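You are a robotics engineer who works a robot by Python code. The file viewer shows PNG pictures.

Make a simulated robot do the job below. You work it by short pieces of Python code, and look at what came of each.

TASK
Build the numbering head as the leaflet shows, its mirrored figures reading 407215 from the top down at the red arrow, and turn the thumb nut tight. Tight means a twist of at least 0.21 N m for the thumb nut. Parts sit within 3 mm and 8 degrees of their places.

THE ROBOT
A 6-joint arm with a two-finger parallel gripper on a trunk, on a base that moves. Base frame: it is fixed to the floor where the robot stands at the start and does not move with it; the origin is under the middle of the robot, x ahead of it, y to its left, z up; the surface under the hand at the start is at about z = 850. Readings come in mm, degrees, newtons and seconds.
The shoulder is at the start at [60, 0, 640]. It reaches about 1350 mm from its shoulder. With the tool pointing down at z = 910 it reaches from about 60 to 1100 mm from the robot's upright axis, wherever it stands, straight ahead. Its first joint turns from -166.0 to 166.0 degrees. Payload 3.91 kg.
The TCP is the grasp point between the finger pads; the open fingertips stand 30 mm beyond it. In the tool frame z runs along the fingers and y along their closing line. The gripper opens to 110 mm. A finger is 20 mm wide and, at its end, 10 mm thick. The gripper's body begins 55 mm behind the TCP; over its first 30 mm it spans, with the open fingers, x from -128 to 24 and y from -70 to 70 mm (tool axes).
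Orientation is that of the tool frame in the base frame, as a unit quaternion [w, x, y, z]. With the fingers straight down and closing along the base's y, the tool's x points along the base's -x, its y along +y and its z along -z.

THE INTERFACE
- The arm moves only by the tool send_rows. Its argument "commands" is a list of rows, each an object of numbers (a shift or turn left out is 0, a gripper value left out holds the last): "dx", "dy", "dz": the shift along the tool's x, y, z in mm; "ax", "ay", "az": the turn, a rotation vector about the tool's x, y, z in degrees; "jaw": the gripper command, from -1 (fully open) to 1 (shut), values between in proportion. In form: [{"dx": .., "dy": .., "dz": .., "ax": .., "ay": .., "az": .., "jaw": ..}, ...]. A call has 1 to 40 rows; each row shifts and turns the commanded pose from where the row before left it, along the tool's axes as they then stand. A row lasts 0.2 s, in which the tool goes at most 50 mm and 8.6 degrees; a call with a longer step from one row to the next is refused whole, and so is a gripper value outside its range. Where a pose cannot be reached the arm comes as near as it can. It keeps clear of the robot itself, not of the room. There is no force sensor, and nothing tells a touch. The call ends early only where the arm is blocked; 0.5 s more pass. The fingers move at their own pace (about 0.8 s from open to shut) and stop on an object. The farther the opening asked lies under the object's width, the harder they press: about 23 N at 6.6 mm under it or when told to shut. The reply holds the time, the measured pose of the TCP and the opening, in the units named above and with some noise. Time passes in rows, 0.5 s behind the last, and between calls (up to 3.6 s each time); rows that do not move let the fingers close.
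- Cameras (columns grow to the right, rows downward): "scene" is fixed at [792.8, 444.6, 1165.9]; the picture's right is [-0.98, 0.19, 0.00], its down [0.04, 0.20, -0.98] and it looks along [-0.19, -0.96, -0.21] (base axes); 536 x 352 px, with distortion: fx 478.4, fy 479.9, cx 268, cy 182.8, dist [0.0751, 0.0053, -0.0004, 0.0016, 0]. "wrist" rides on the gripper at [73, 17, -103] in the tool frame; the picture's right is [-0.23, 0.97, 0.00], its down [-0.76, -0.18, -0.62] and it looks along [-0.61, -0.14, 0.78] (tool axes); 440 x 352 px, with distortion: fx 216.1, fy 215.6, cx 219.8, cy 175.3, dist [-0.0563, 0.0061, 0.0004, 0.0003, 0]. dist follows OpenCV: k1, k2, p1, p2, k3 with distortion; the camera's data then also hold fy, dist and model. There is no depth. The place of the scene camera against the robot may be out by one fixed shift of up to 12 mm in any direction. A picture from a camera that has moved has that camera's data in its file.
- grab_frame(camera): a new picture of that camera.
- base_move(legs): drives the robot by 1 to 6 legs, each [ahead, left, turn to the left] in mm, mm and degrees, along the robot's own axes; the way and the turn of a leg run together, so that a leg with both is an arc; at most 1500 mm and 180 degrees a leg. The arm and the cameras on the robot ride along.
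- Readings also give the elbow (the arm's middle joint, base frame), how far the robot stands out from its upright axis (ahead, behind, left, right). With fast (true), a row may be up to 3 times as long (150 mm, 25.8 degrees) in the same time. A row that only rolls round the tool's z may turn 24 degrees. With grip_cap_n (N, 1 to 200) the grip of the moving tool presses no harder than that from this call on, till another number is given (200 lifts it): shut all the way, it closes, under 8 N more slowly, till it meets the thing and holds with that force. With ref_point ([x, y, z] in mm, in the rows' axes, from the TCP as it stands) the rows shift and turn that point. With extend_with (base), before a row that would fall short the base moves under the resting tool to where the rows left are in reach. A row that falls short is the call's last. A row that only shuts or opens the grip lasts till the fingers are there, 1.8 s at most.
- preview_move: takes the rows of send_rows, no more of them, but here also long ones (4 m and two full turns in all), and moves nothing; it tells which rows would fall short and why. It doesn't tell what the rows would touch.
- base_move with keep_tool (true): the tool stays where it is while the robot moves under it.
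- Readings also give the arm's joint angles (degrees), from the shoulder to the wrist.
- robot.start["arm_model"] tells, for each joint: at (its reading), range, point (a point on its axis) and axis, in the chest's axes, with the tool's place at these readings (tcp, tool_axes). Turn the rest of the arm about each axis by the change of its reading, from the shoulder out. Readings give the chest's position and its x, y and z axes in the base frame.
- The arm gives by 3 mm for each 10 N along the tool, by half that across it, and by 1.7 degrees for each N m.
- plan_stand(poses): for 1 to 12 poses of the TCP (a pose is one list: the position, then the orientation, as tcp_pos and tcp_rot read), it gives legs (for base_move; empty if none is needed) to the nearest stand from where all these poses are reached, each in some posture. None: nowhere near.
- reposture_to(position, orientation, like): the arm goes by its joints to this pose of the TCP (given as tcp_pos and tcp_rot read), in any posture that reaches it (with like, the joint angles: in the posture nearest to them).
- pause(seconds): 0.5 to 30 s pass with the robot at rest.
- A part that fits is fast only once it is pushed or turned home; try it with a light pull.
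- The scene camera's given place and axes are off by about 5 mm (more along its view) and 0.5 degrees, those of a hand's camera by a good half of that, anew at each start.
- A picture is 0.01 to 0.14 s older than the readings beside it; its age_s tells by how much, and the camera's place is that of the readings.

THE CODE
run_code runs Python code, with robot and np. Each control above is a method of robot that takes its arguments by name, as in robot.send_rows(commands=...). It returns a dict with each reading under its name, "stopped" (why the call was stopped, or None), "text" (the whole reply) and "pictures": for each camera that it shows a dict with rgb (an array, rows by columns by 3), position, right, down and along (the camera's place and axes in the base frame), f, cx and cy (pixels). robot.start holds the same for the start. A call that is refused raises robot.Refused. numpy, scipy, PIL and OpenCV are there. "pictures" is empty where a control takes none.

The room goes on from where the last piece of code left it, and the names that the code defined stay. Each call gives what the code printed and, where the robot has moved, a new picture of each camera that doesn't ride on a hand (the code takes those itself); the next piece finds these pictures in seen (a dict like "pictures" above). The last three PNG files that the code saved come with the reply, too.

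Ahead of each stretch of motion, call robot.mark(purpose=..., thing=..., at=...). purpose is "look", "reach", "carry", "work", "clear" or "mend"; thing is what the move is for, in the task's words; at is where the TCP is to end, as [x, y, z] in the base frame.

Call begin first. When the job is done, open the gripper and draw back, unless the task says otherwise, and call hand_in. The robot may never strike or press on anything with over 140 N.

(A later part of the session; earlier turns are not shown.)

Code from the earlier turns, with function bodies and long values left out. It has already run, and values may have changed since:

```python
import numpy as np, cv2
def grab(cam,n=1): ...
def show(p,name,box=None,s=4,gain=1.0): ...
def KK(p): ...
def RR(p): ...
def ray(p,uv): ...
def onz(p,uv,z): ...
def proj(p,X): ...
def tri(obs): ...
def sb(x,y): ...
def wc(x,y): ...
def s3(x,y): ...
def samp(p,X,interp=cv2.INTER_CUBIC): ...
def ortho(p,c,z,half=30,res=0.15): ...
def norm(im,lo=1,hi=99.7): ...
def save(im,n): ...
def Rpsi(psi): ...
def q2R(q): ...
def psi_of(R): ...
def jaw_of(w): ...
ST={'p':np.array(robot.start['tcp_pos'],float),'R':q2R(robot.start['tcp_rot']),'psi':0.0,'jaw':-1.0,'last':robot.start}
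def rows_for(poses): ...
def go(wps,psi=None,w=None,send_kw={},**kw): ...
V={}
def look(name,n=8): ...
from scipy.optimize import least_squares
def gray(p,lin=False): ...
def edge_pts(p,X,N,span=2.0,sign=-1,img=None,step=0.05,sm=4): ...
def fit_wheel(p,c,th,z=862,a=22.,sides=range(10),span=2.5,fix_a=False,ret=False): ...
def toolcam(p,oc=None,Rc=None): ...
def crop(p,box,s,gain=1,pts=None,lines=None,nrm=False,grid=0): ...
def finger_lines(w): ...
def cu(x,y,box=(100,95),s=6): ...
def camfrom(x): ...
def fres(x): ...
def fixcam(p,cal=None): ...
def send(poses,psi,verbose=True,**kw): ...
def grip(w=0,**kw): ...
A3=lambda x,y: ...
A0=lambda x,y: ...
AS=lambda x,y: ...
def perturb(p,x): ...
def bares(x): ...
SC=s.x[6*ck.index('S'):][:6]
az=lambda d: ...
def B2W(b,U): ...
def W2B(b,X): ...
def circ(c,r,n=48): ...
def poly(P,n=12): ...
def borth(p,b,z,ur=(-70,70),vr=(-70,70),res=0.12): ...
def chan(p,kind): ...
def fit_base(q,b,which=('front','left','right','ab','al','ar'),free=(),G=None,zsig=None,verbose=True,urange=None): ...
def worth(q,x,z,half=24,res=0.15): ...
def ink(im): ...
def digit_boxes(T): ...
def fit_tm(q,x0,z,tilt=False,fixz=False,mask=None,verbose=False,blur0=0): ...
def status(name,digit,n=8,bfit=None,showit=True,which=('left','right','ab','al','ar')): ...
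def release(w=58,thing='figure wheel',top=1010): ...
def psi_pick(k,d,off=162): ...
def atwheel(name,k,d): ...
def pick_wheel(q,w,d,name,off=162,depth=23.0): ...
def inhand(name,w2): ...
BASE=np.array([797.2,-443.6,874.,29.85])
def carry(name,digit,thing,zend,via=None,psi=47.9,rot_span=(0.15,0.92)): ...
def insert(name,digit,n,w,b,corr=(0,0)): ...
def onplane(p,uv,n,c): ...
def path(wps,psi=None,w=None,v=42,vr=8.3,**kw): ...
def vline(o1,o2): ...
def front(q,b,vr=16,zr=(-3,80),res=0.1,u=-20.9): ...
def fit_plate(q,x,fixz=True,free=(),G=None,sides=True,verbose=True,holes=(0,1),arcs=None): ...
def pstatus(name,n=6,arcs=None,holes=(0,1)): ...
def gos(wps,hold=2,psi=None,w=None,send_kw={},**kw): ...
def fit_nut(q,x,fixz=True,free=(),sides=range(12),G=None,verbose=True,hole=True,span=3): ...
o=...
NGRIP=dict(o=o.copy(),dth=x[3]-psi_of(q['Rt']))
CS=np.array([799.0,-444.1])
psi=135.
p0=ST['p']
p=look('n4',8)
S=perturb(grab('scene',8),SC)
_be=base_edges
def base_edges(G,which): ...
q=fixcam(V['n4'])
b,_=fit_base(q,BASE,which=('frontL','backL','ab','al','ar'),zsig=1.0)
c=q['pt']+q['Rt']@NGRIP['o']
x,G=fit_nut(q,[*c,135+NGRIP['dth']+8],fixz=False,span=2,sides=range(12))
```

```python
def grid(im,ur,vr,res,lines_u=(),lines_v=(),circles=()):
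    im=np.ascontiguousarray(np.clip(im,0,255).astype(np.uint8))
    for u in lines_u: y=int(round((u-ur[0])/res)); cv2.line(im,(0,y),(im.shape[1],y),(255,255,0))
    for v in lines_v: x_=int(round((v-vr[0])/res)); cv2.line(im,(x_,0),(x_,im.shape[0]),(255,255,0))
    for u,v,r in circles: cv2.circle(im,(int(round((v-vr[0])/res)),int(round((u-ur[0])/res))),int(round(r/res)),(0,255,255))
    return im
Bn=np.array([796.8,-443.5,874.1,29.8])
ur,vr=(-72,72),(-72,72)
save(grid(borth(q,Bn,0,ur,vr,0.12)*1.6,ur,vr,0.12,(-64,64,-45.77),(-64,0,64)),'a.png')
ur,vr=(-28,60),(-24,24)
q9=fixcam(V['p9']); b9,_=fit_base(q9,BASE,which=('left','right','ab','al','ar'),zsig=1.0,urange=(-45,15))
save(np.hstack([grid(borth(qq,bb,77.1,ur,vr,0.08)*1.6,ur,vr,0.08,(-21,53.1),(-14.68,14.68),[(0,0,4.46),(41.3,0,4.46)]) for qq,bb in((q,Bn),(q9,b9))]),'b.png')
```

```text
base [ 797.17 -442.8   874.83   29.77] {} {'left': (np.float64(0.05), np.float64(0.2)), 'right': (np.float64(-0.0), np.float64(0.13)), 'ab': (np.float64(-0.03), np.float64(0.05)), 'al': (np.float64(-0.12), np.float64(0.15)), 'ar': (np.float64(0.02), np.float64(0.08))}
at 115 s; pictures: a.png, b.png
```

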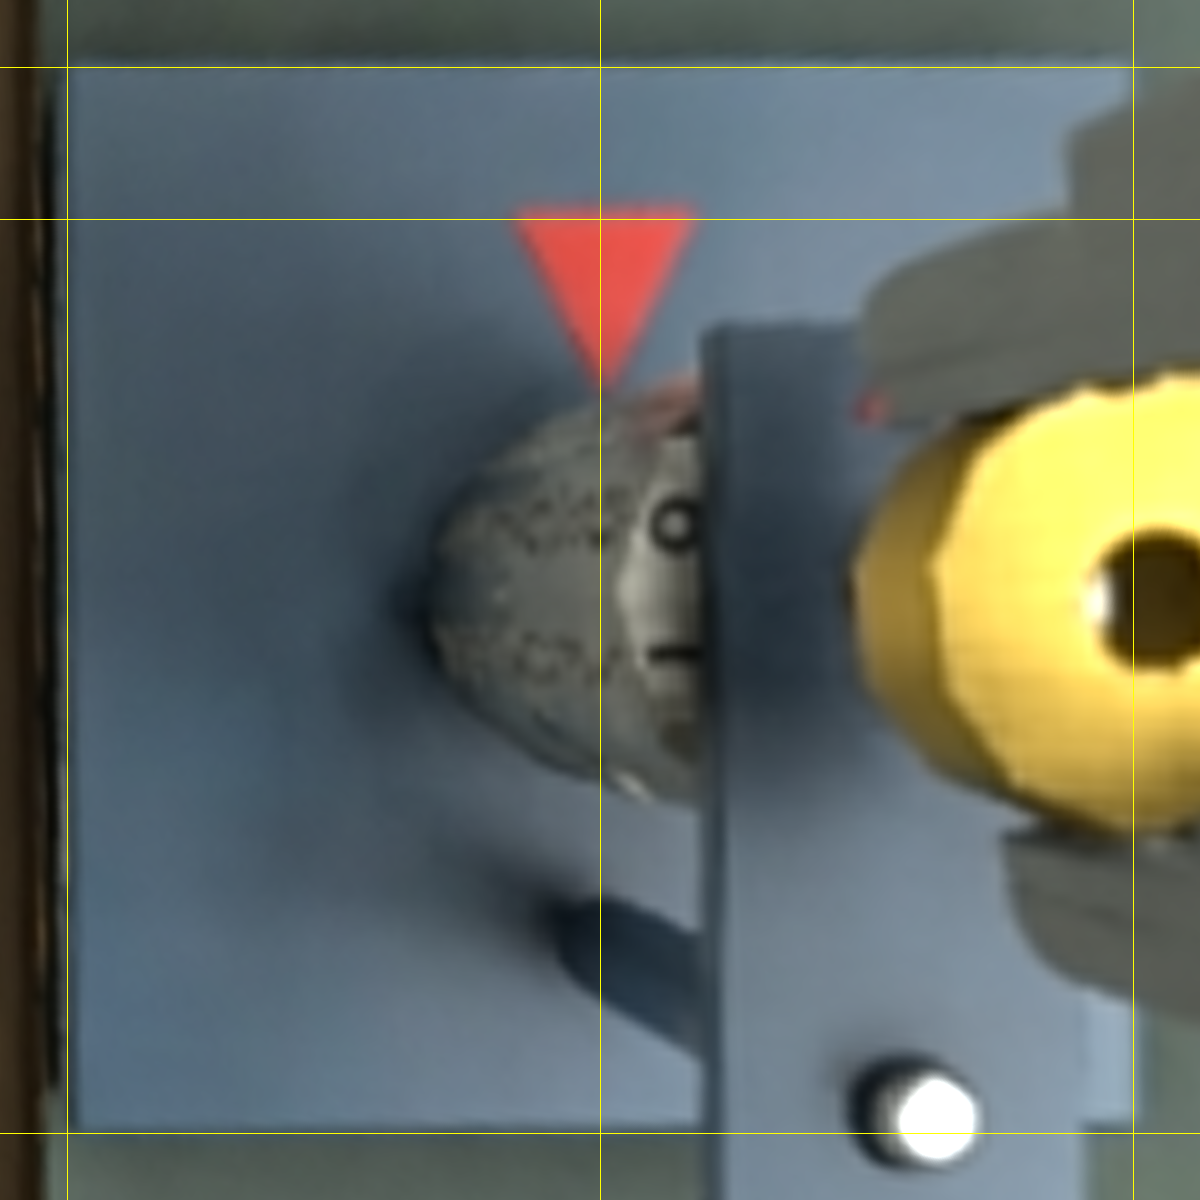

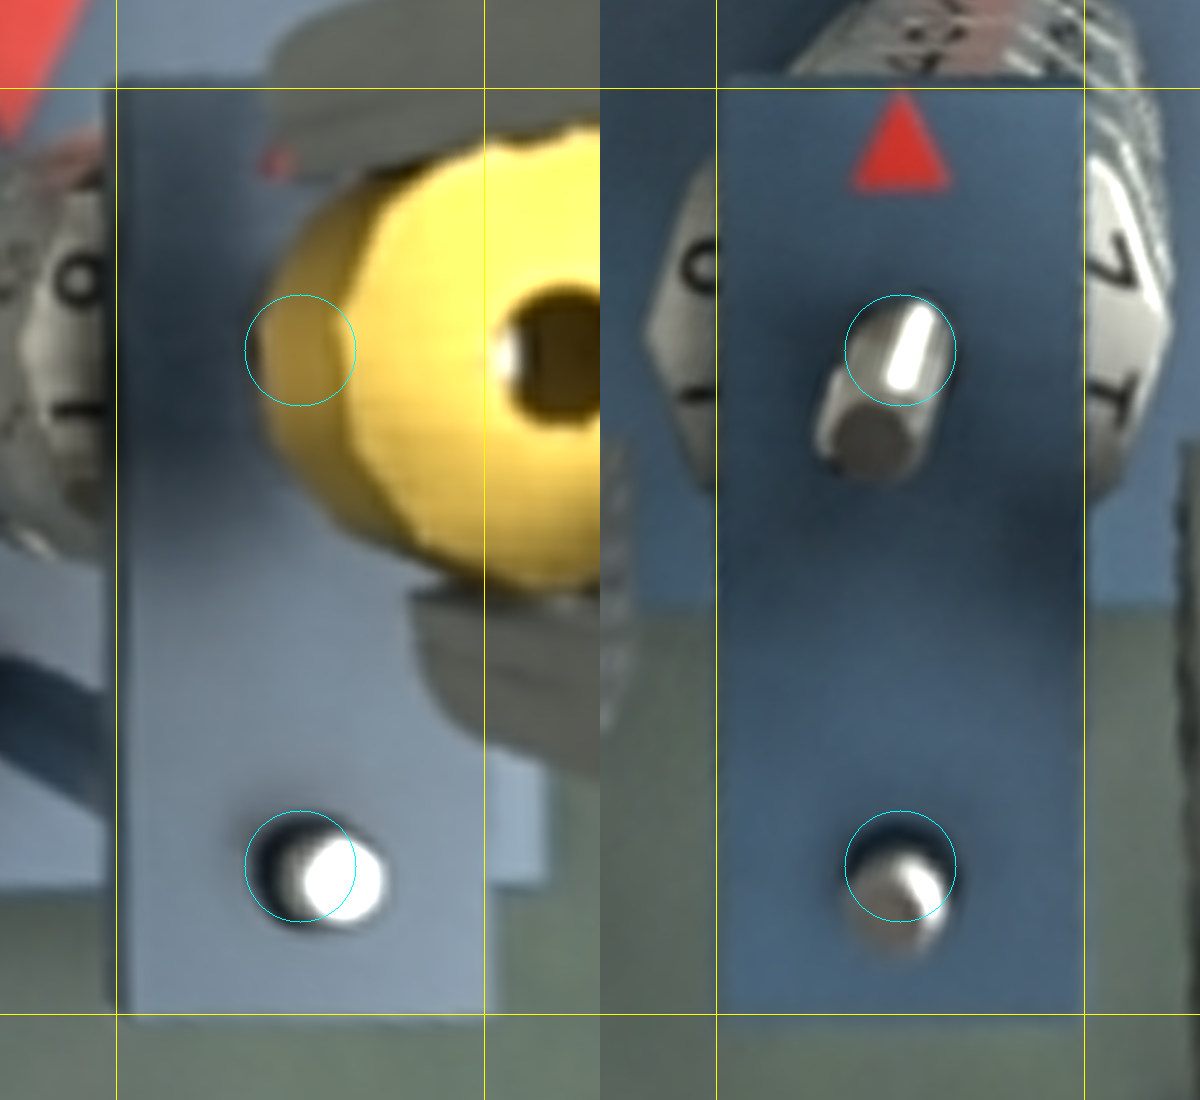

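```python
def fit_top(q,b0,verbose=True):
    """pose of the seated bridge plate from its outline, as a base pose"""
    b=np.array(b0,float); img=chan(q,'B'); ZP=77.1
    E={'l':([-14,-14.68],[50,-14.68],[0,-1],-1),'r':([36,14.68],[51,14.68],[0,1],0),'rear':([53.6,-11],[53.6,11],[1,0],-1),'front':([-21,-12],[-21,-5],[-1,0],0)}
    for it in range(4):
        M={}
        for k,(P0,P1,n,sg) in E.items():
            U=np.c_[np.linspace(P0,P1,16),np.full(16,ZP)]; X=B2W(b,U); uv,st,_=edge_pts(q,X,B2W(b,U+[*n,0])-X,2.0 if it<2 else 1.,sign=sg,img=img); M[k]=uv[st>0.4*np.median(st)]
        f=lambda y:np.r_[np.concatenate([(W2B(y,onz(q,M[k],y[2]+ZP))[:,:2]-E[k][0])@np.array(E[k][2]) for k in M]),(y[2]-b0[2])/2]
        b=least_squares(f,b,loss='soft_l1',f_scale=0.15).x
    if verbose: print('plate pose',b.round(2),f(b).std().round(2))
    return b
def nstatus(name,n=6):
    p=look(name,n); q=fixcam(p)
    b,_=fit_base(q,Bn,which=('frontL','backL','leftF'),zsig=1.0); bp=fit_top(q,b)
    c=q['pt']+q['Rt']@(NGRIP['o']+[0,0,11])
    print(name,'tcp',q['pt'].round(2),'nut bottom - base',(c-b[:3]).round(2),'- plate',(c-bp[:3]).round(2))
    return q,b,bp
q=fixcam(V['n4']); b,_=fit_base(q,Bn,which=('frontL','backL','leftF'),zsig=1.0); bp=fit_top(q,b); print(q['pt']+q['Rt']@(NGRIP['o']+[0,0,11])-bp[:3])
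gos([ST['p']+[-0.5,-0.7,-5.0]],v=2.5,hold=1)
q,b,bp=nstatus('n5')
S=perturb(grab('scene',6),SC); save(np.hstack([crop(q,(180,95,255,175),10,1.3),crop(S,(145,165,195,215),16,1.8)]),'a.png')
```

```text
base [ 796.79 -444.9   873.47   30.06] {} {'frontL': (np.float64(-0.02), np.float64(0.1)), 'backL': (np.float64(-0.01), np.float64(0.15)), 'leftF': (np.float64(0.0), np.float64(0.12))}
plate pose [ 795.9  -443.16  875.22   29.04] 0.23
[ 0.81963508  0.80227609 99.2109734 ]
t 116.3 stop None cmd [ 798.8 -445.4 1003. ] 135.0 err [-3.24  1.92  1.3 ] rot err [ 0.24  0.27 -0.03] w 27.0 J [31.0, 26.9, 0.0, 61.1, 0.0, 92.1, -166.0]
   chest [62.8, -1.3, 639.5] [0.0046, -0.0022, 1.0]
base [ 796.95 -443.93  873.05   30.07] {} {'frontL': (np.float64(-0.03), np.float64(0.14)), 'backL': (np.float64(-0.02), np.float64(0.12)), 'leftF': (np.float64(-0.0), np.float64(0.13))}
plate pose [ 795.99 -441.87  874.76   28.67] 0.23
n5 tcp [ 796.43 -443.08 1003.48] nut bottom - base [-0.86  1.73 96.64] - plate [ 0.11 -0.32 94.93]
at 116 s; pictures: scene, a.png
```

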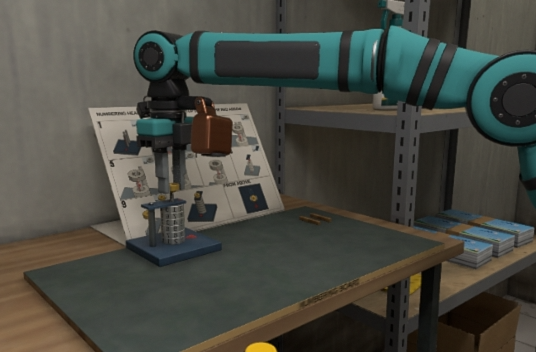

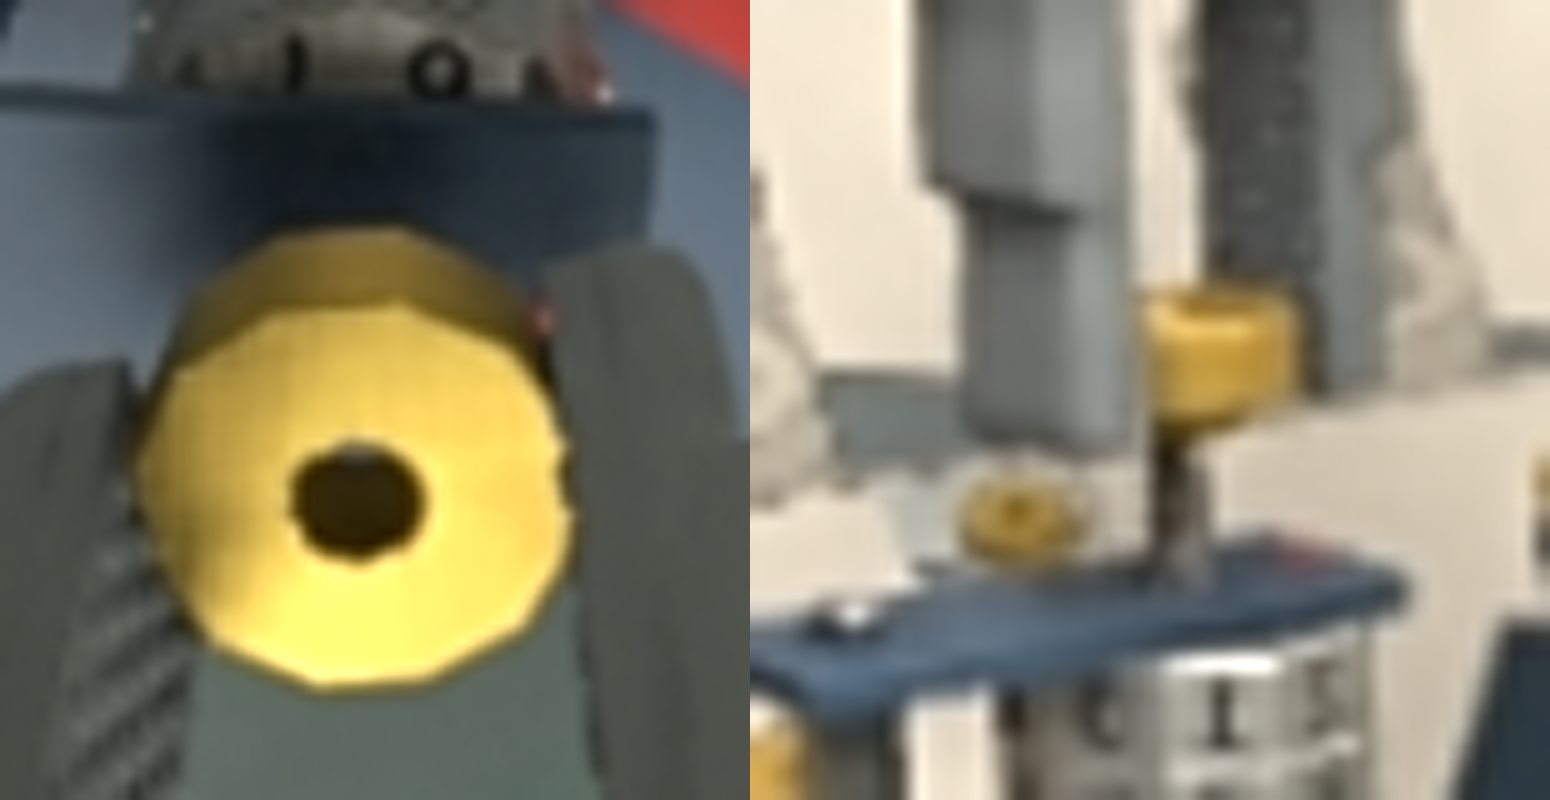

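```python
gos([ST['p']+[0.1,-0.1,-7.5]],v=2,hold=1)
q,b,bp=nstatus('n6')
S=perturb(grab('scene',6),SC); save(np.hstack([crop(q,(180,95,255,175),10,1.3),crop(S,(145,165,195,215),16,1.8)]),'a.png')
```

```text
t 117.8 stop None cmd [ 798.9 -445.5  995.5] 135.0 err [-2.34  3.92  0.9 ] rot err [0.39 0.34 0.08] w 27.0 J [31.1, 26.9, 0.0, 61.9, 0.1, 91.5, -166.1]
   chest [62.6, -1.1, 639.5] [0.0044, -0.0019, 1.0]
base [ 796.39 -445.62  873.05   30.05] {} {'frontL': (np.float64(-0.01), np.float64(0.14)), 'backL': (np.float64(-0.02), np.float64(0.12)), 'leftF': (np.float64(0.0), np.float64(0.11))}
plate pose [ 795.56 -443.57  874.59   28.99] 0.35
n6 tcp [ 795.99 -444.43  996.01] nut bottom - base [-0.83  2.13 89.17] - plate [1.000e-02 8.000e-02 8.763e+01]
at 118 s; pictures: scene, a.png
```

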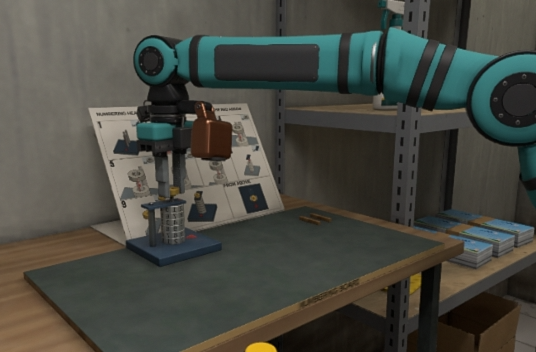

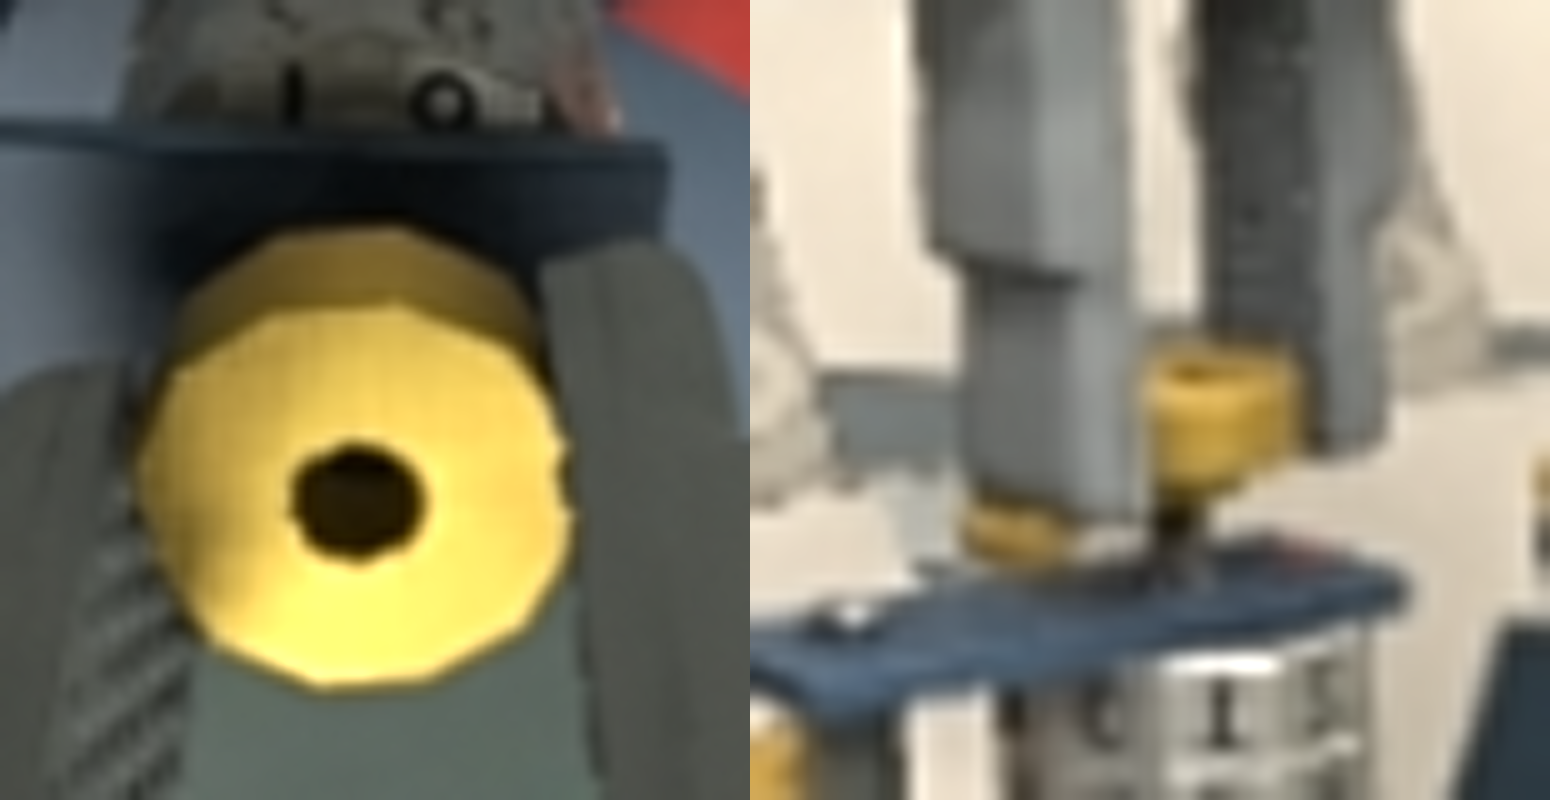

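```python
def turn_poses(dpsi,dz=0,dxy=(0,0),step=20,w=None,hold=0):
    for n in range(1,60):
        k=np.arange(n)+.5; vel=np.minimum(1,np.minimum(k,n-k)/2.0+.2); u=np.cumsum(vel)/vel.sum()
        if np.abs(np.diff(np.r_[0,u])*dpsi).max()<=step: break
    j=ST['jaw'] if w is None else jaw_of(w)
    P=[(ST['p']+np.array([dxy[0],dxy[1],dz])*t,Rpsi(ST['psi']+dpsi*t),j) for t in u]
    return P+[P[-1]]*hold,ST['psi']+dpsi
print(robot.preview_move(commands=rows_for(turn_poses(-330,-2.5)[0]))['text'])
robot.mark(purpose='work',thing='thumb nut: screw it down',at=[797,-443.5,985])
try:
    r=send(*turn_poses(-180,-1.6,step=18))
except robot.Refused as ex:
    print('refused',ex)
```

```text
every row is in reach
t 120.9 stop None cmd [ 798.9 -445.5  993.9] -45.0 err [-2.54  3.12  1.1 ] rot err [-0.11  0.04 -0.28] w 27.0 J [31.0, 26.7, 0.0, 62.2, -0.1, 90.8, 14.3]
   chest [63.1, -1.4, 639.5] [0.005, -0.0023, 1.0]
at 121 s; pictures: scene
```

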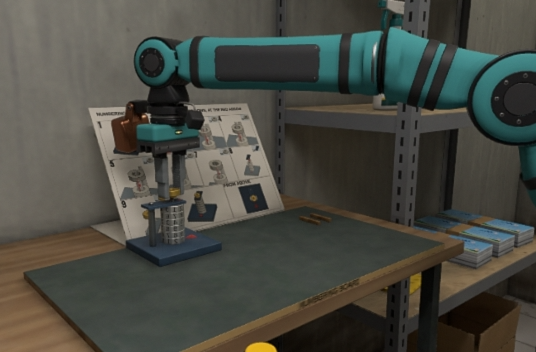

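```python
p=look('t1',8); q=fixcam(p); print(q['pt'].round(2),psi_of(q['Rt']))
show(p,'a.png',None,3,1.3)
S=perturb(grab('scene',8),SC); ST1=S; save(np.hstack([crop(q,(180,95,255,175),10,1.3),crop(S,(145,165,195,215),16,1.8)]),'b.png')
b,_=fit_base(q,Bn,which=('frontR','backR','rightF'),zsig=1.0)
c=q['pt']+q['Rt']@NGRIP['o']
x,G=fit_nut(q,[*c,ST['psi']+NGRIP['dth']],fixz=False,span=2); print('in tool',(q['Rt'].T@(x[:3]-q['pt'])).round(2),x[3]-psi_of(q['Rt']),'rel',(c-b[:3]).round(2))
```

```text
[ 796.96 -443.78  993.43] -45.312936251105356
base [ 796.52 -443.7   872.75   30.07] {} {'frontR': (np.float64(-0.02), np.float64(0.11)), 'backR': (np.float64(-0.01), np.float64(0.11)), 'rightF': (np.float64(0.0), np.float64(0.24))}
nut [ 797.   -445.14  969.08 -115.28] {} [(-0.09, 0.41), (-0.18, 0.31)]
in tool [-1.01 -0.85 24.35] -69.96367239965844 rel [ 0.57 -0.89 97.88]
at 121 s; pictures: a.png, b.png
```

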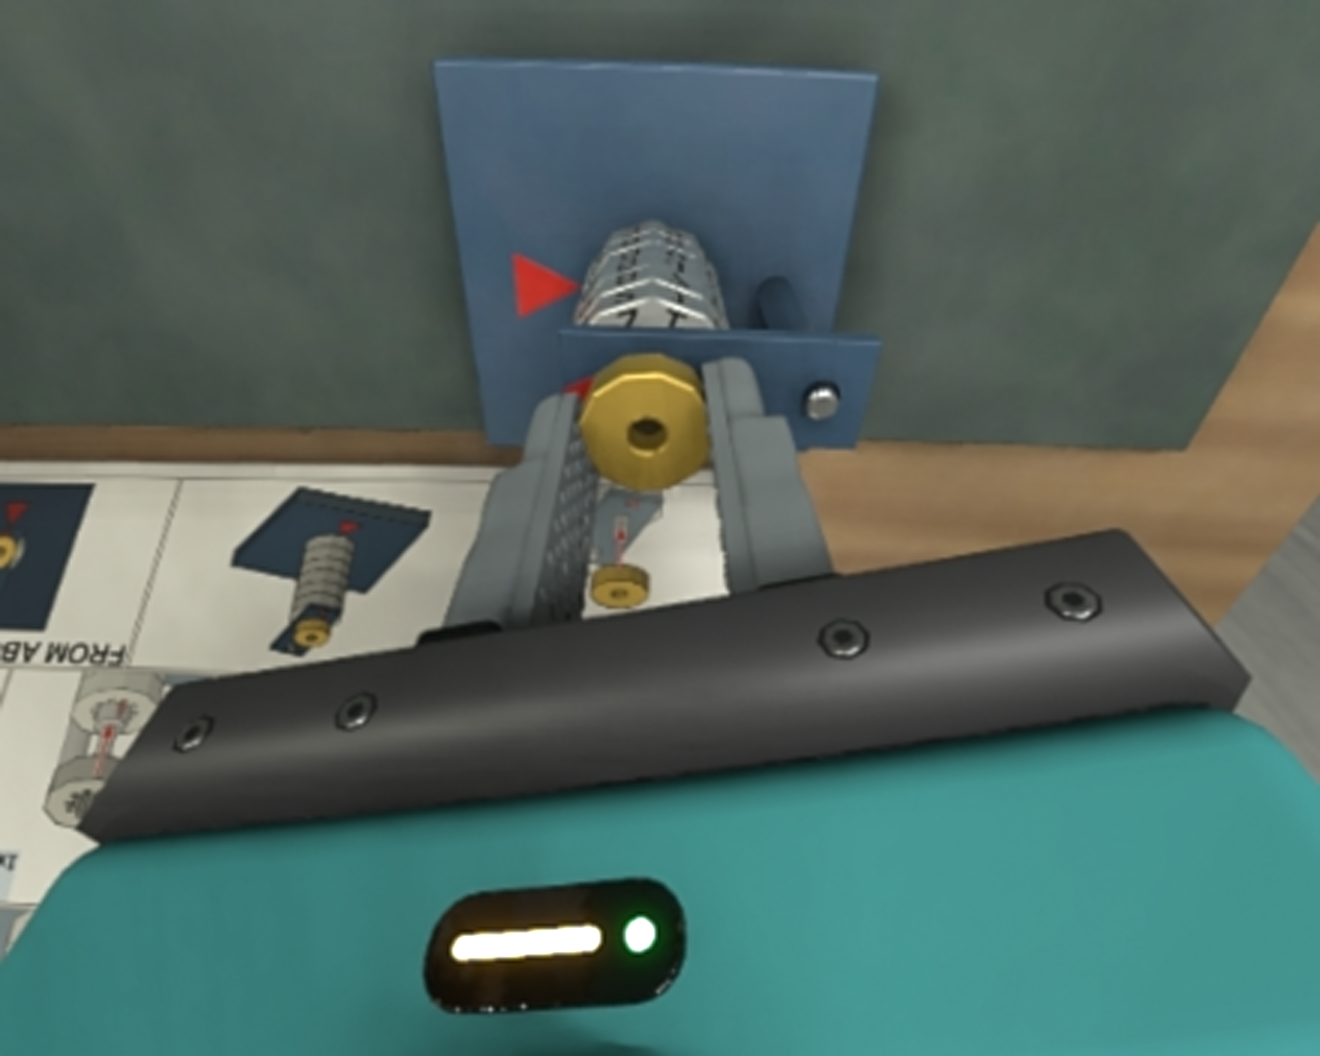

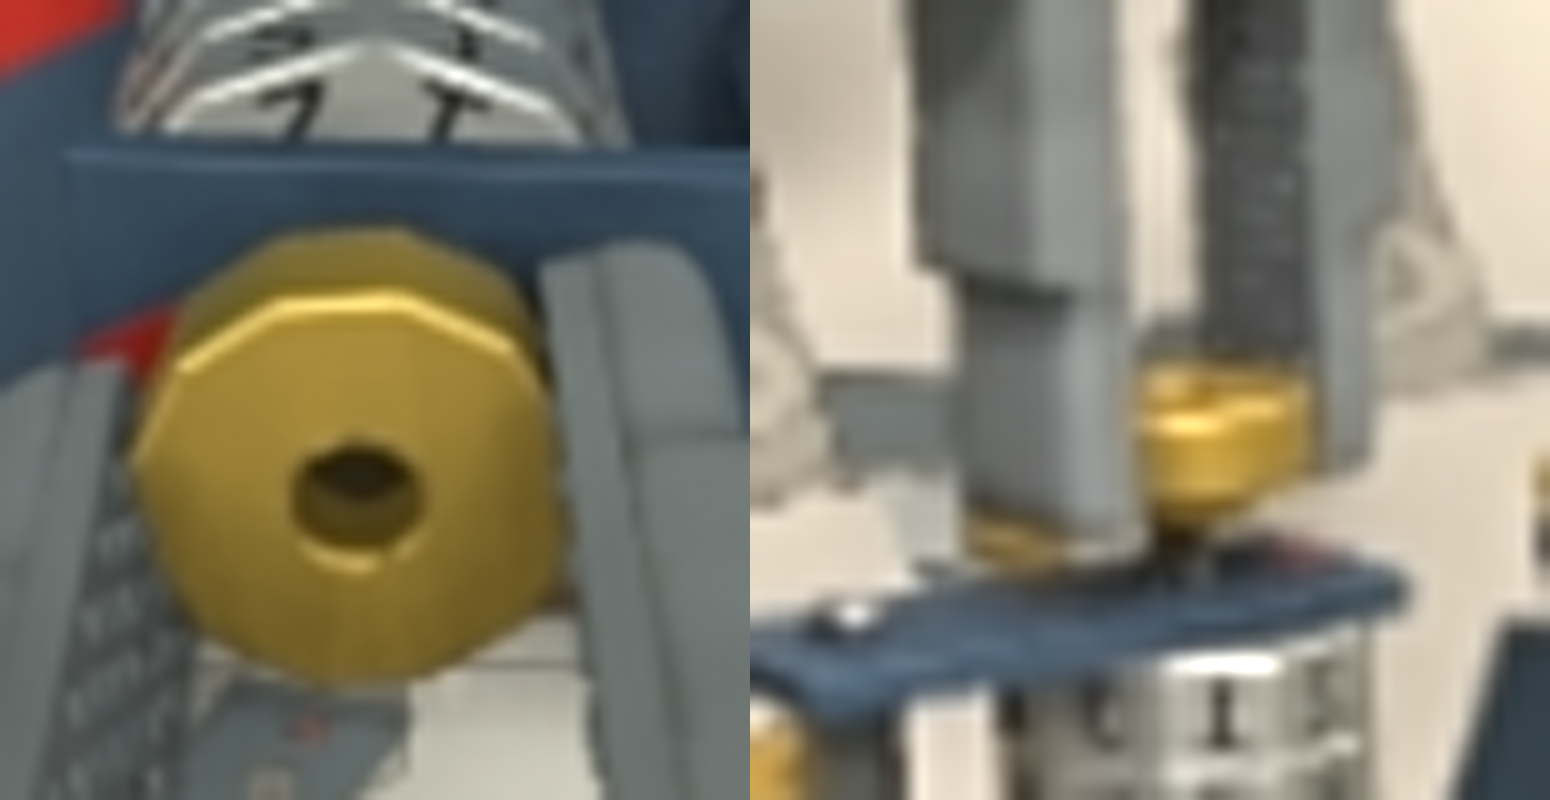

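```python
r=send(*turn_poses(-150,-2.3,step=18))
p=look('t2',8); q=fixcam(p); print(q['pt'].round(2),psi_of(q['Rt']))
show(p,'a.png',None,3,1.3)
S=perturb(grab('scene',8),SC); save(np.hstack([crop(q,(180,95,255,175),10,1.3),crop(S,(145,165,195,215),16,1.8)]),'b.png')
```

```text
t 123.4 stop None cmd [ 798.9 -445.5  991.6] -195.0 err [-2.14  2.82  0.5 ] rot err [-0.18  0.37  0.3 ] w 27.0 J [31.0, 26.6, 0.0, 62.6, -0.3, 90.7, 163.8]
   chest [62.8, -1.3, 639.5] [0.0045, -0.0022, 1.0]
[ 795.72 -442.91  992.22] 165.20565046978362
at 123 s; pictures: scene, a.png, b.png
```

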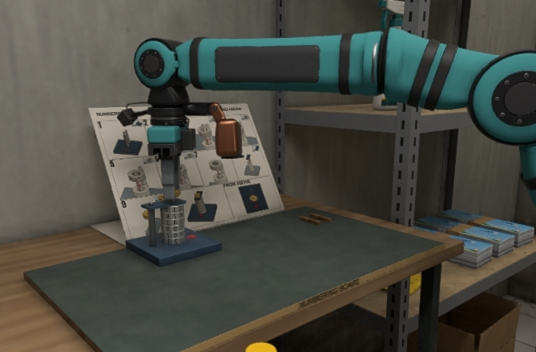

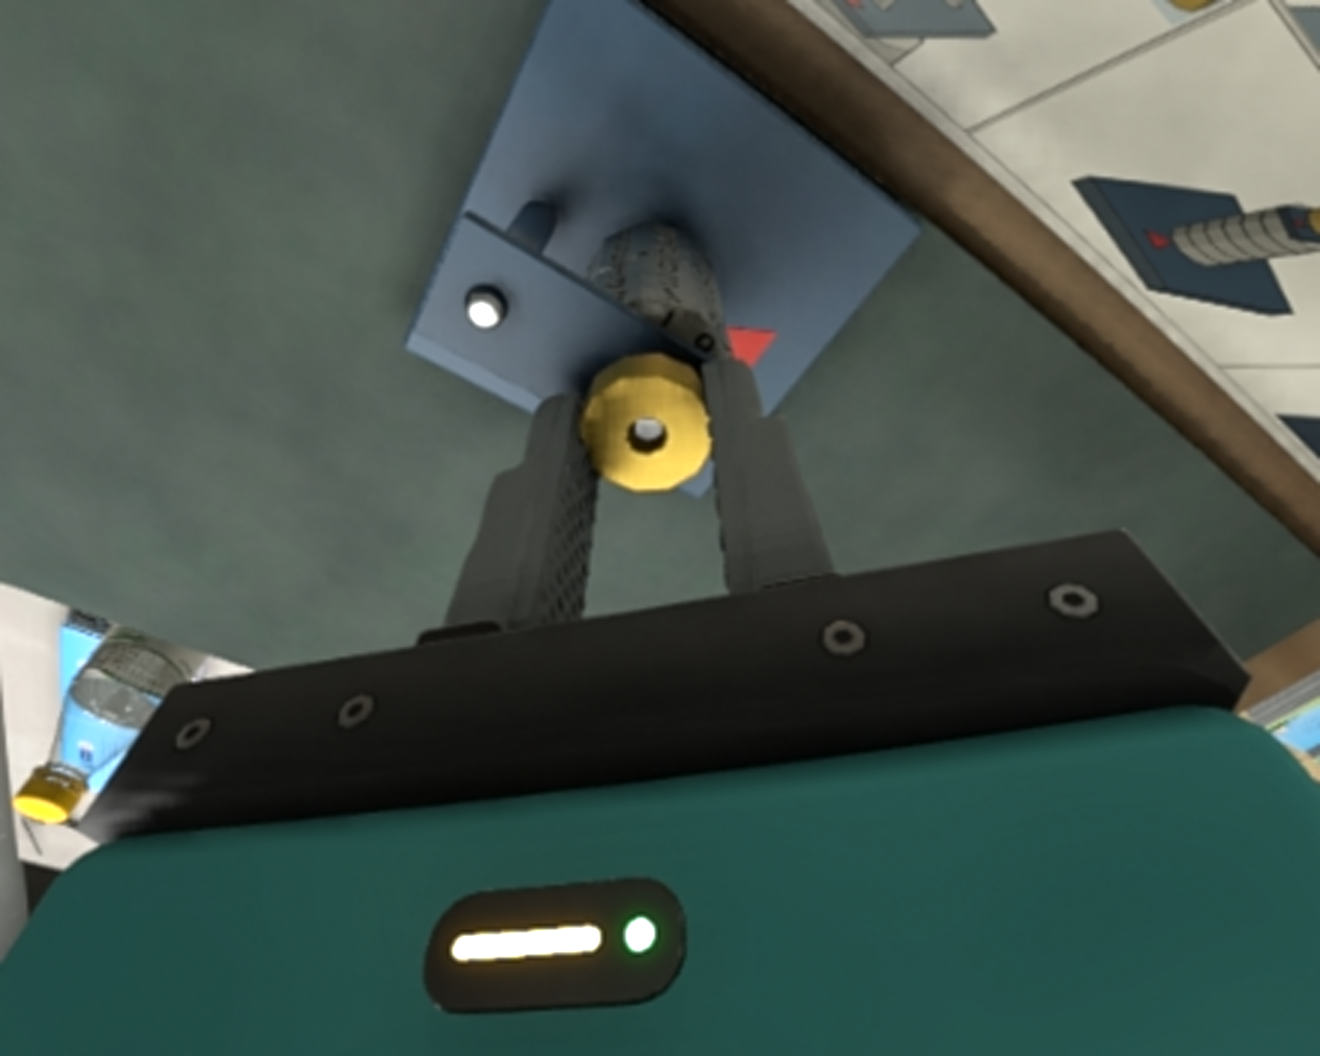

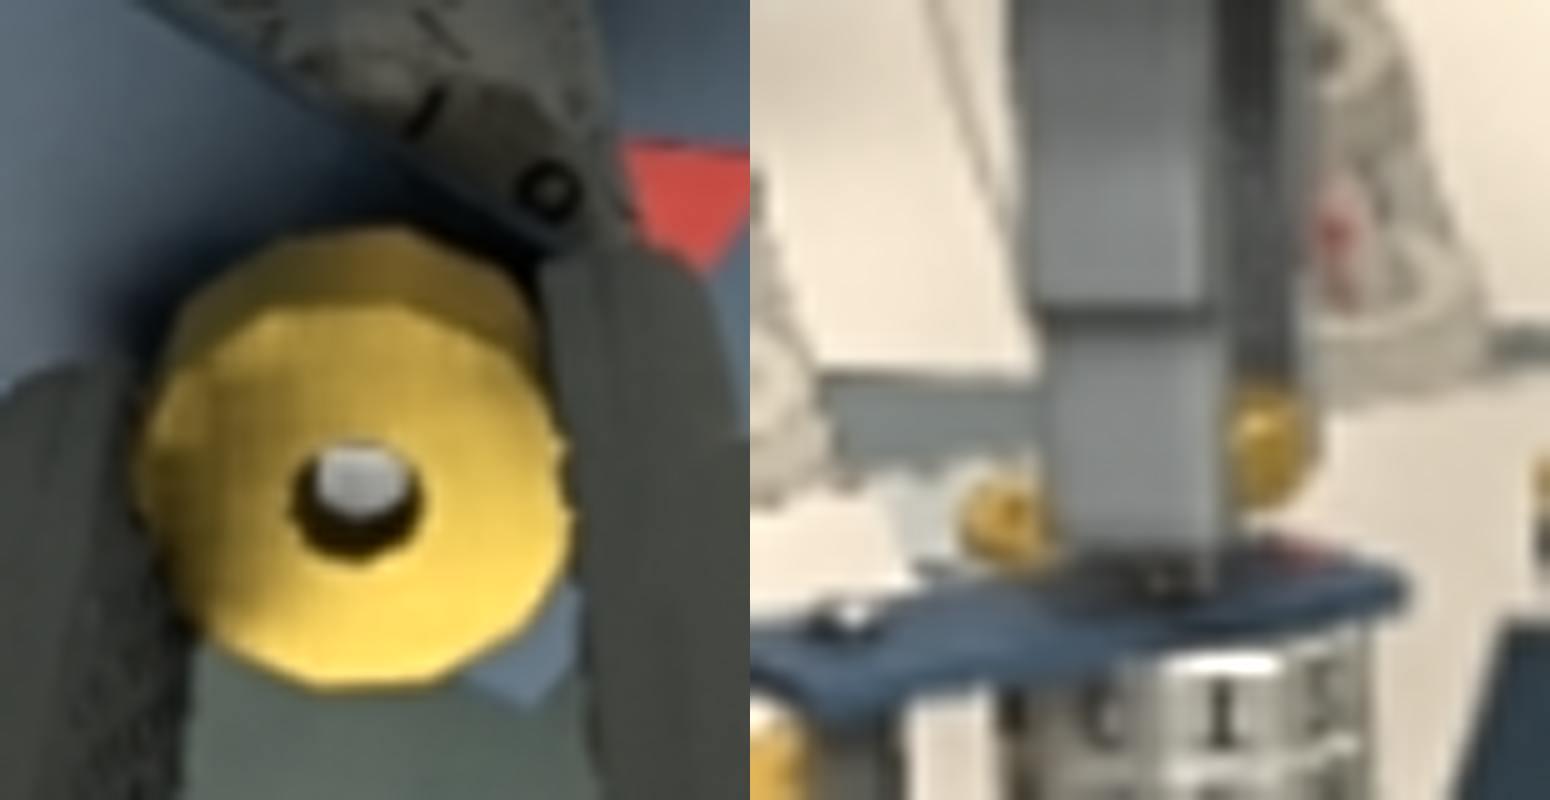

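```python
def windback(dpsi,dz=0,dxy=(0,0),w=40):
    P,psi=turn_poses(dpsi,dz,dxy,step=23.5,w=w)
    return send([(ST['p'].copy(),ST['R'],jaw_of(w))]*2+P,psi)
windback(330)
p=look('t3',8); q=fixcam(p); print(q['pt'].round(2),psi_of(q['Rt']))
c=q['pt']+q['Rt']@NGRIP['o']
x,G=fit_nut(q,[*c,135+NGRIP['dth']],fixz=True,span=2.5,hole=False); print('in tool',(q['Rt'].T@(x[:3]-q['pt'])).round(2),x[3]-psi_of(q['Rt']))
x,G=fit_nut(q,x,fixz=False,span=2,hole=False); print('in tool',(q['Rt'].T@(x[:3]-q['pt'])).round(2),x[3]-psi_of(q['Rt']))
b,_=fit_base(q,Bn,which=('frontL','backL','leftF'),zsig=1.0)
S=perturb(grab('scene',8),SC); save(np.hstack([crop(q,(180,95,255,175),10,1.3),crop(S,(145,165,195,215),16,1.8)]),'b.png')
```

```text
t 127.9 stop None cmd [ 798.9 -445.5  991.6] 135.0 err [-1.84  2.32  0.6 ] rot err [-0.04 -0.11  0.08] w 40.2 J [31.1, 26.6, 0.0, 62.6, 0.1, 90.5, -166.1]
   chest [62.8, -1.3, 639.5] [0.0045, -0.0022, 1.0]
[ 796.5  -443.94  992.84] 134.97170969368034
nut [ 796.03 -442.53  970.04   65.7 ] {} [(-0.29, 0.12), (0.0, 0.0)]
in tool [-1.32 -0.63 22.79] -69.27279857152307
nut [ 795.33 -441.27  967.62   66.26] {} [(-0.01, 0.12), (0.0, 0.0)]
in tool [-2.71 -1.02 25.22] -68.71529889965035
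base [ 796.98 -444.6   873.79   29.92] {} {'frontL': (np.float64(-0.02), np.float64(0.12)), 'backL': (np.float64(-0.0), np.float64(0.17)), 'leftF': (np.float64(-0.0), np.float64(0.12))}
at 128 s; pictures: scene, b.png
```

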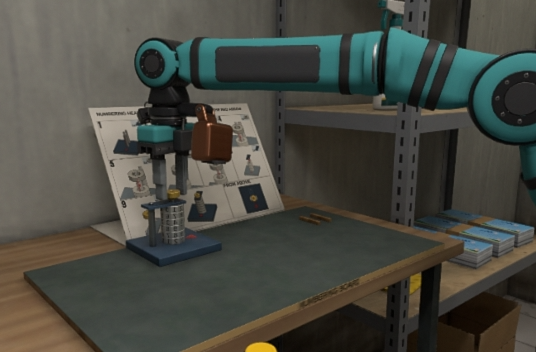

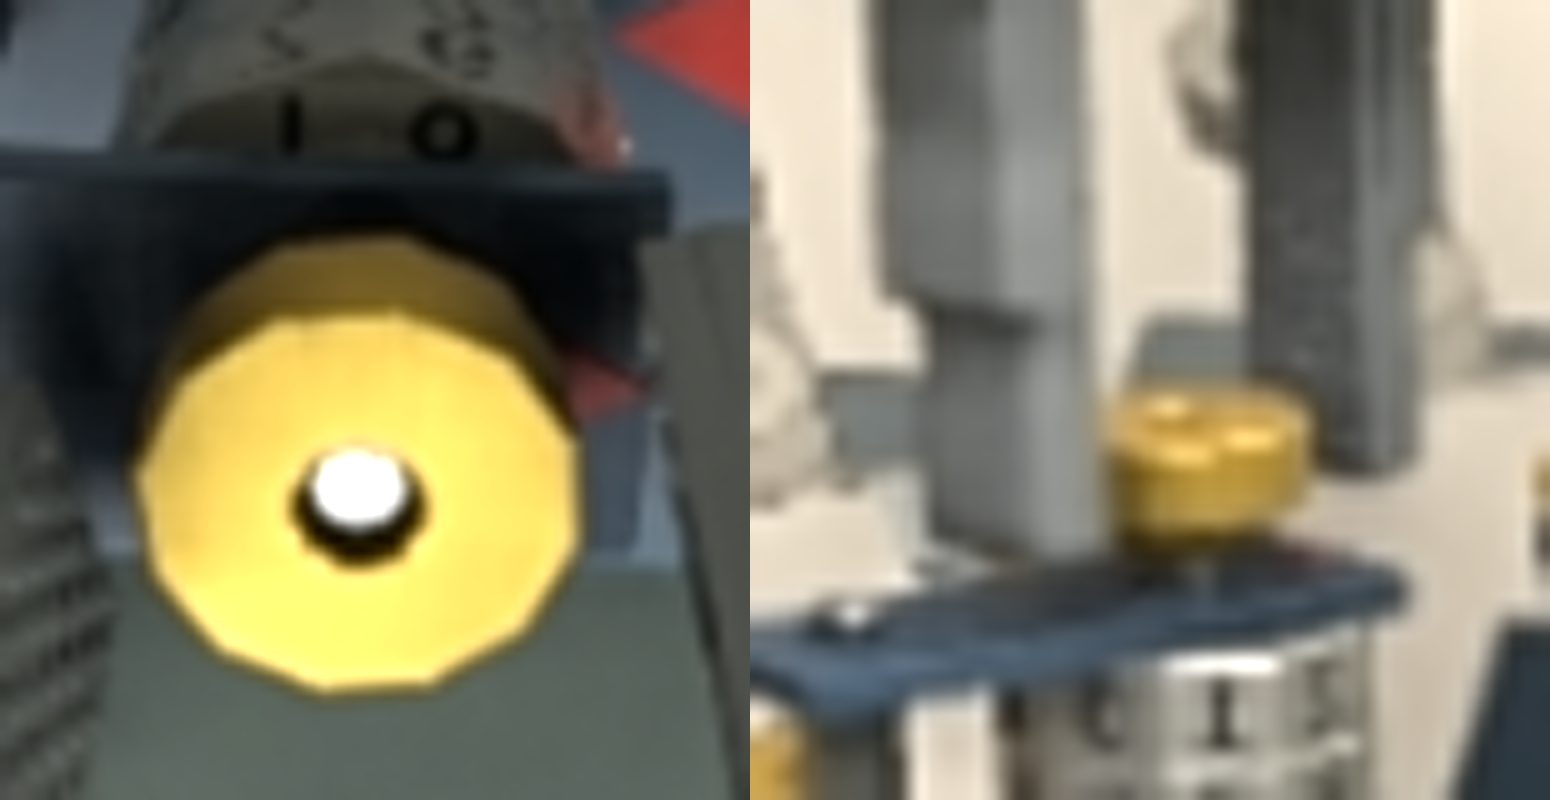

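```python
r=grip(0)
p=look('t4',4); q=fixcam(p); x,G=fit_nut(q,[*(q['pt']+q['Rt']@NGRIP['o']),135+NGRIP['dth']],fixz=True,span=2.,hole=False); print('in tool',(q['Rt'].T@(x[:3]-q['pt'])).round(2),x[3]-psi_of(q['Rt']))
im0=crop(q,(180,95,255,175),10,1.3)
if 25<r['width']<31:
    r=send(*turn_poses(-330,-3.7,step=20))
    p=look('t5',8); q=fixcam(p); print(q['pt'].round(2),psi_of(q['Rt']))
    x,G=fit_nut(q,[*(q['pt']+q['Rt']@NGRIP['o']),x[3]+30],fixz=True,span=2.,hole=False); print('in tool',(q['Rt'].T@(x[:3]-q['pt'])).round(2),x[3]-psi_of(q['Rt']))
S=perturb(grab('scene',8),SC); save(np.hstack([im0,crop(q,(180,95,255,175),10,1.3)]),'a.png'); save(crop(S,(145,165,195,215),16,1.8),'b.png')
```

```text
t 128.4 stop None cmd [ 798.9 -445.5  991.6] 135.0 err [-2.14  3.62  1.3 ] rot err [0.   0.   0.08] w 28.9 J [31.1, 26.7, 0.0, 62.5, 0.1, 90.6, -166.2]
   chest [62.9, -1.1, 639.5] [0.0046, -0.002, 1.0]
nut [ 796.19 -442.51  970.07   65.93] {} [(-0.34, 0.15), (0.0, 0.0)]
in tool [-1.35 -0.46 22.8 ] -69.06392135139261
t 132.6 stop None cmd [ 798.9 -445.5  987.9] -195.0 err [-1.74  2.82  2.9 ] rot err [-0.24 -0.08 -0.17] w 28.8 J [31.0, 26.6, 0.0, 62.8, -0.1, 90.2, 164.2]
   chest [62.5, -1.0, 639.5] [0.0041, -0.0017, 1.0]
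[ 797.28 -442.92  991.36] 164.7132739294627
nut [ 796.   -441.98  968.57   97.29] {} [(-0.25, 0.15), (0.0, 0.0)]
in tool [-1.47 -0.63 22.79] -67.42520908283214
at 133 s; pictures: scene, a.png, b.png
```

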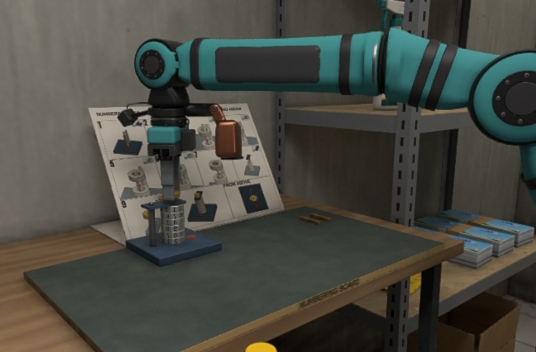

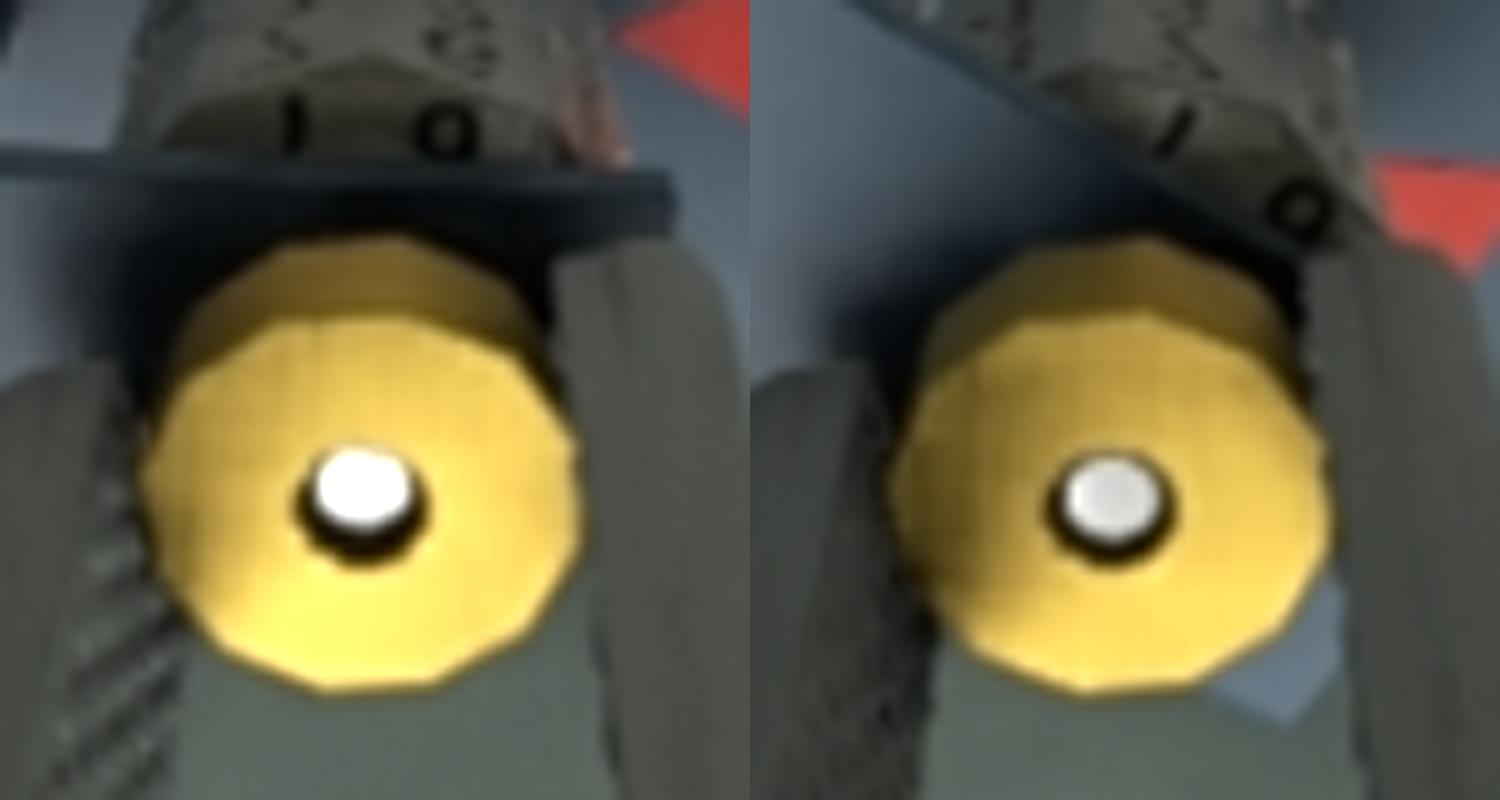

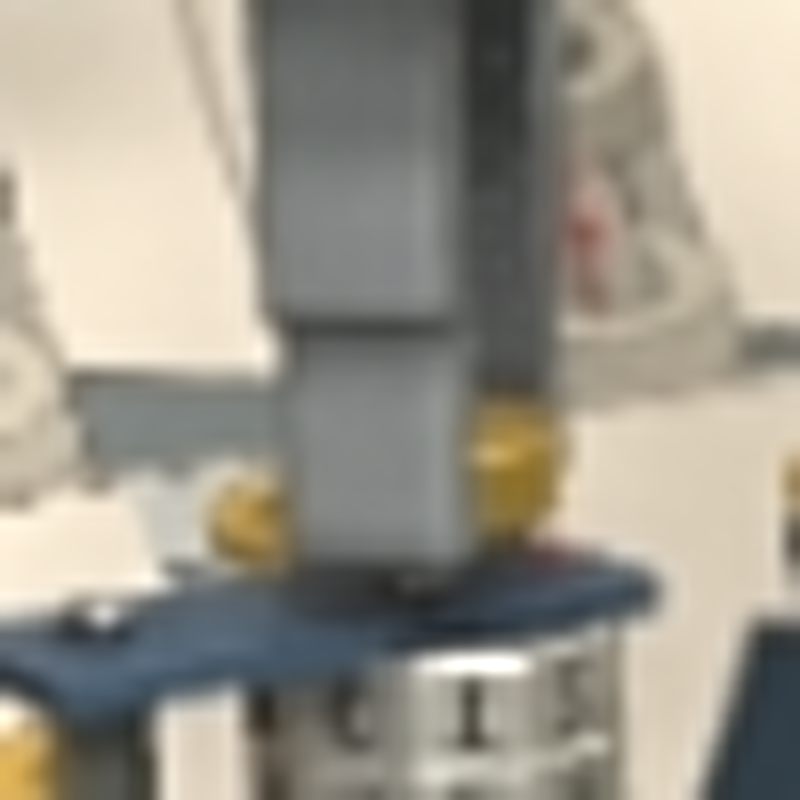

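```python
windback(330,dz=2.3)
def nut_meas(name,n=8,th=None):
    p=look(name,n); q=fixcam(p)
    b,_=fit_base(q,Bn,which=('frontL','backL','leftF'),zsig=1.0,verbose=False)
    c=q['pt']+q['Rt']@NGRIP['o']
    x,G=fit_nut(q,[*c,(psi_of(q['Rt'])-68) if th is None else th],fixz=True,span=2.5,hole=False,free=('a',),verbose=False)
    # height from the known axis: slide along the sight line until the centre is over the shaft
    d=x[:3]-q['position']; dirv=W2B(b,x[:3])[0]; cam=W2B(b,q['position'])[0]; dd=dirv-cam
    t=(1.4-cam[1])/dd[1]; h=cam[2]+t*dd[2]
    o=q['Rt'].T@(x[:3]-q['pt'])
    print(name,'tcp',q['pt'].round(2),'in tool',o.round(2),'turn',round(x[3]-psi_of(q['Rt']),1),'a',round(G['a'],2),'top over base',round(h,2),'base',b.round(2))
    return q,x,b,h
def redo(name):
    global look
    _l=look; look=lambda nm,n=0:V[nm]
    try: return nut_meas(name)
    finally: look=_l
for k in('n6','t3','t4'): redo(k)
q,x,b,h=nut_meas('t6')
SN={}; SN['t6']=perturb(grab('scene',10),SC)
save(np.hstack([crop(V['t3'],(180,95,255,175),10,1.0),crop(q,(180,95,255,175),10,1.0)]),'a.png'); save(crop(SN['t6'],(145,165,195,215),16,1.8),'b.png')
```

```text
t 137.1 stop None cmd [ 798.9 -445.5  990.2] 135.0 err [-2.04  2.62  1.1 ] rot err [ 0.06 -0.15  0.18] w 39.7 J [31.1, 26.5, 0.0, 62.8, 0.1, 90.2, -166.3]
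   chest [62.8, -1.3, 639.5] [0.0046, -0.0022, 1.0]
n6 tcp [ 795.99 -444.43  996.01] in tool [-0.9 -0.7 22.8] turn -69.9 a 14.24 top over base 101.95 base [ 796.39 -445.62  873.05   30.05]
t3 tcp [ 796.5  -443.94  992.84] in tool [-1.33 -0.66 22.79] turn -68.7 a 14.17 top over base 97.75 base [ 796.98 -444.6   873.79   29.92]
t4 tcp [ 796.84 -443.84  992.86] in tool [-1.44 -0.43 22.8 ] turn -67.8 a 14.11 top over base 97.83 base [ 797.15 -444.61  873.88   29.97]
t6 tcp [ 796.61 -444.08  991.25] in tool [-1.24 -0.83 22.79] turn -68.0 a 14.13 top over base 96.69 base [ 797.26 -444.64  873.09   29.98]
at 137 s; pictures: scene, a.png, b.png
```

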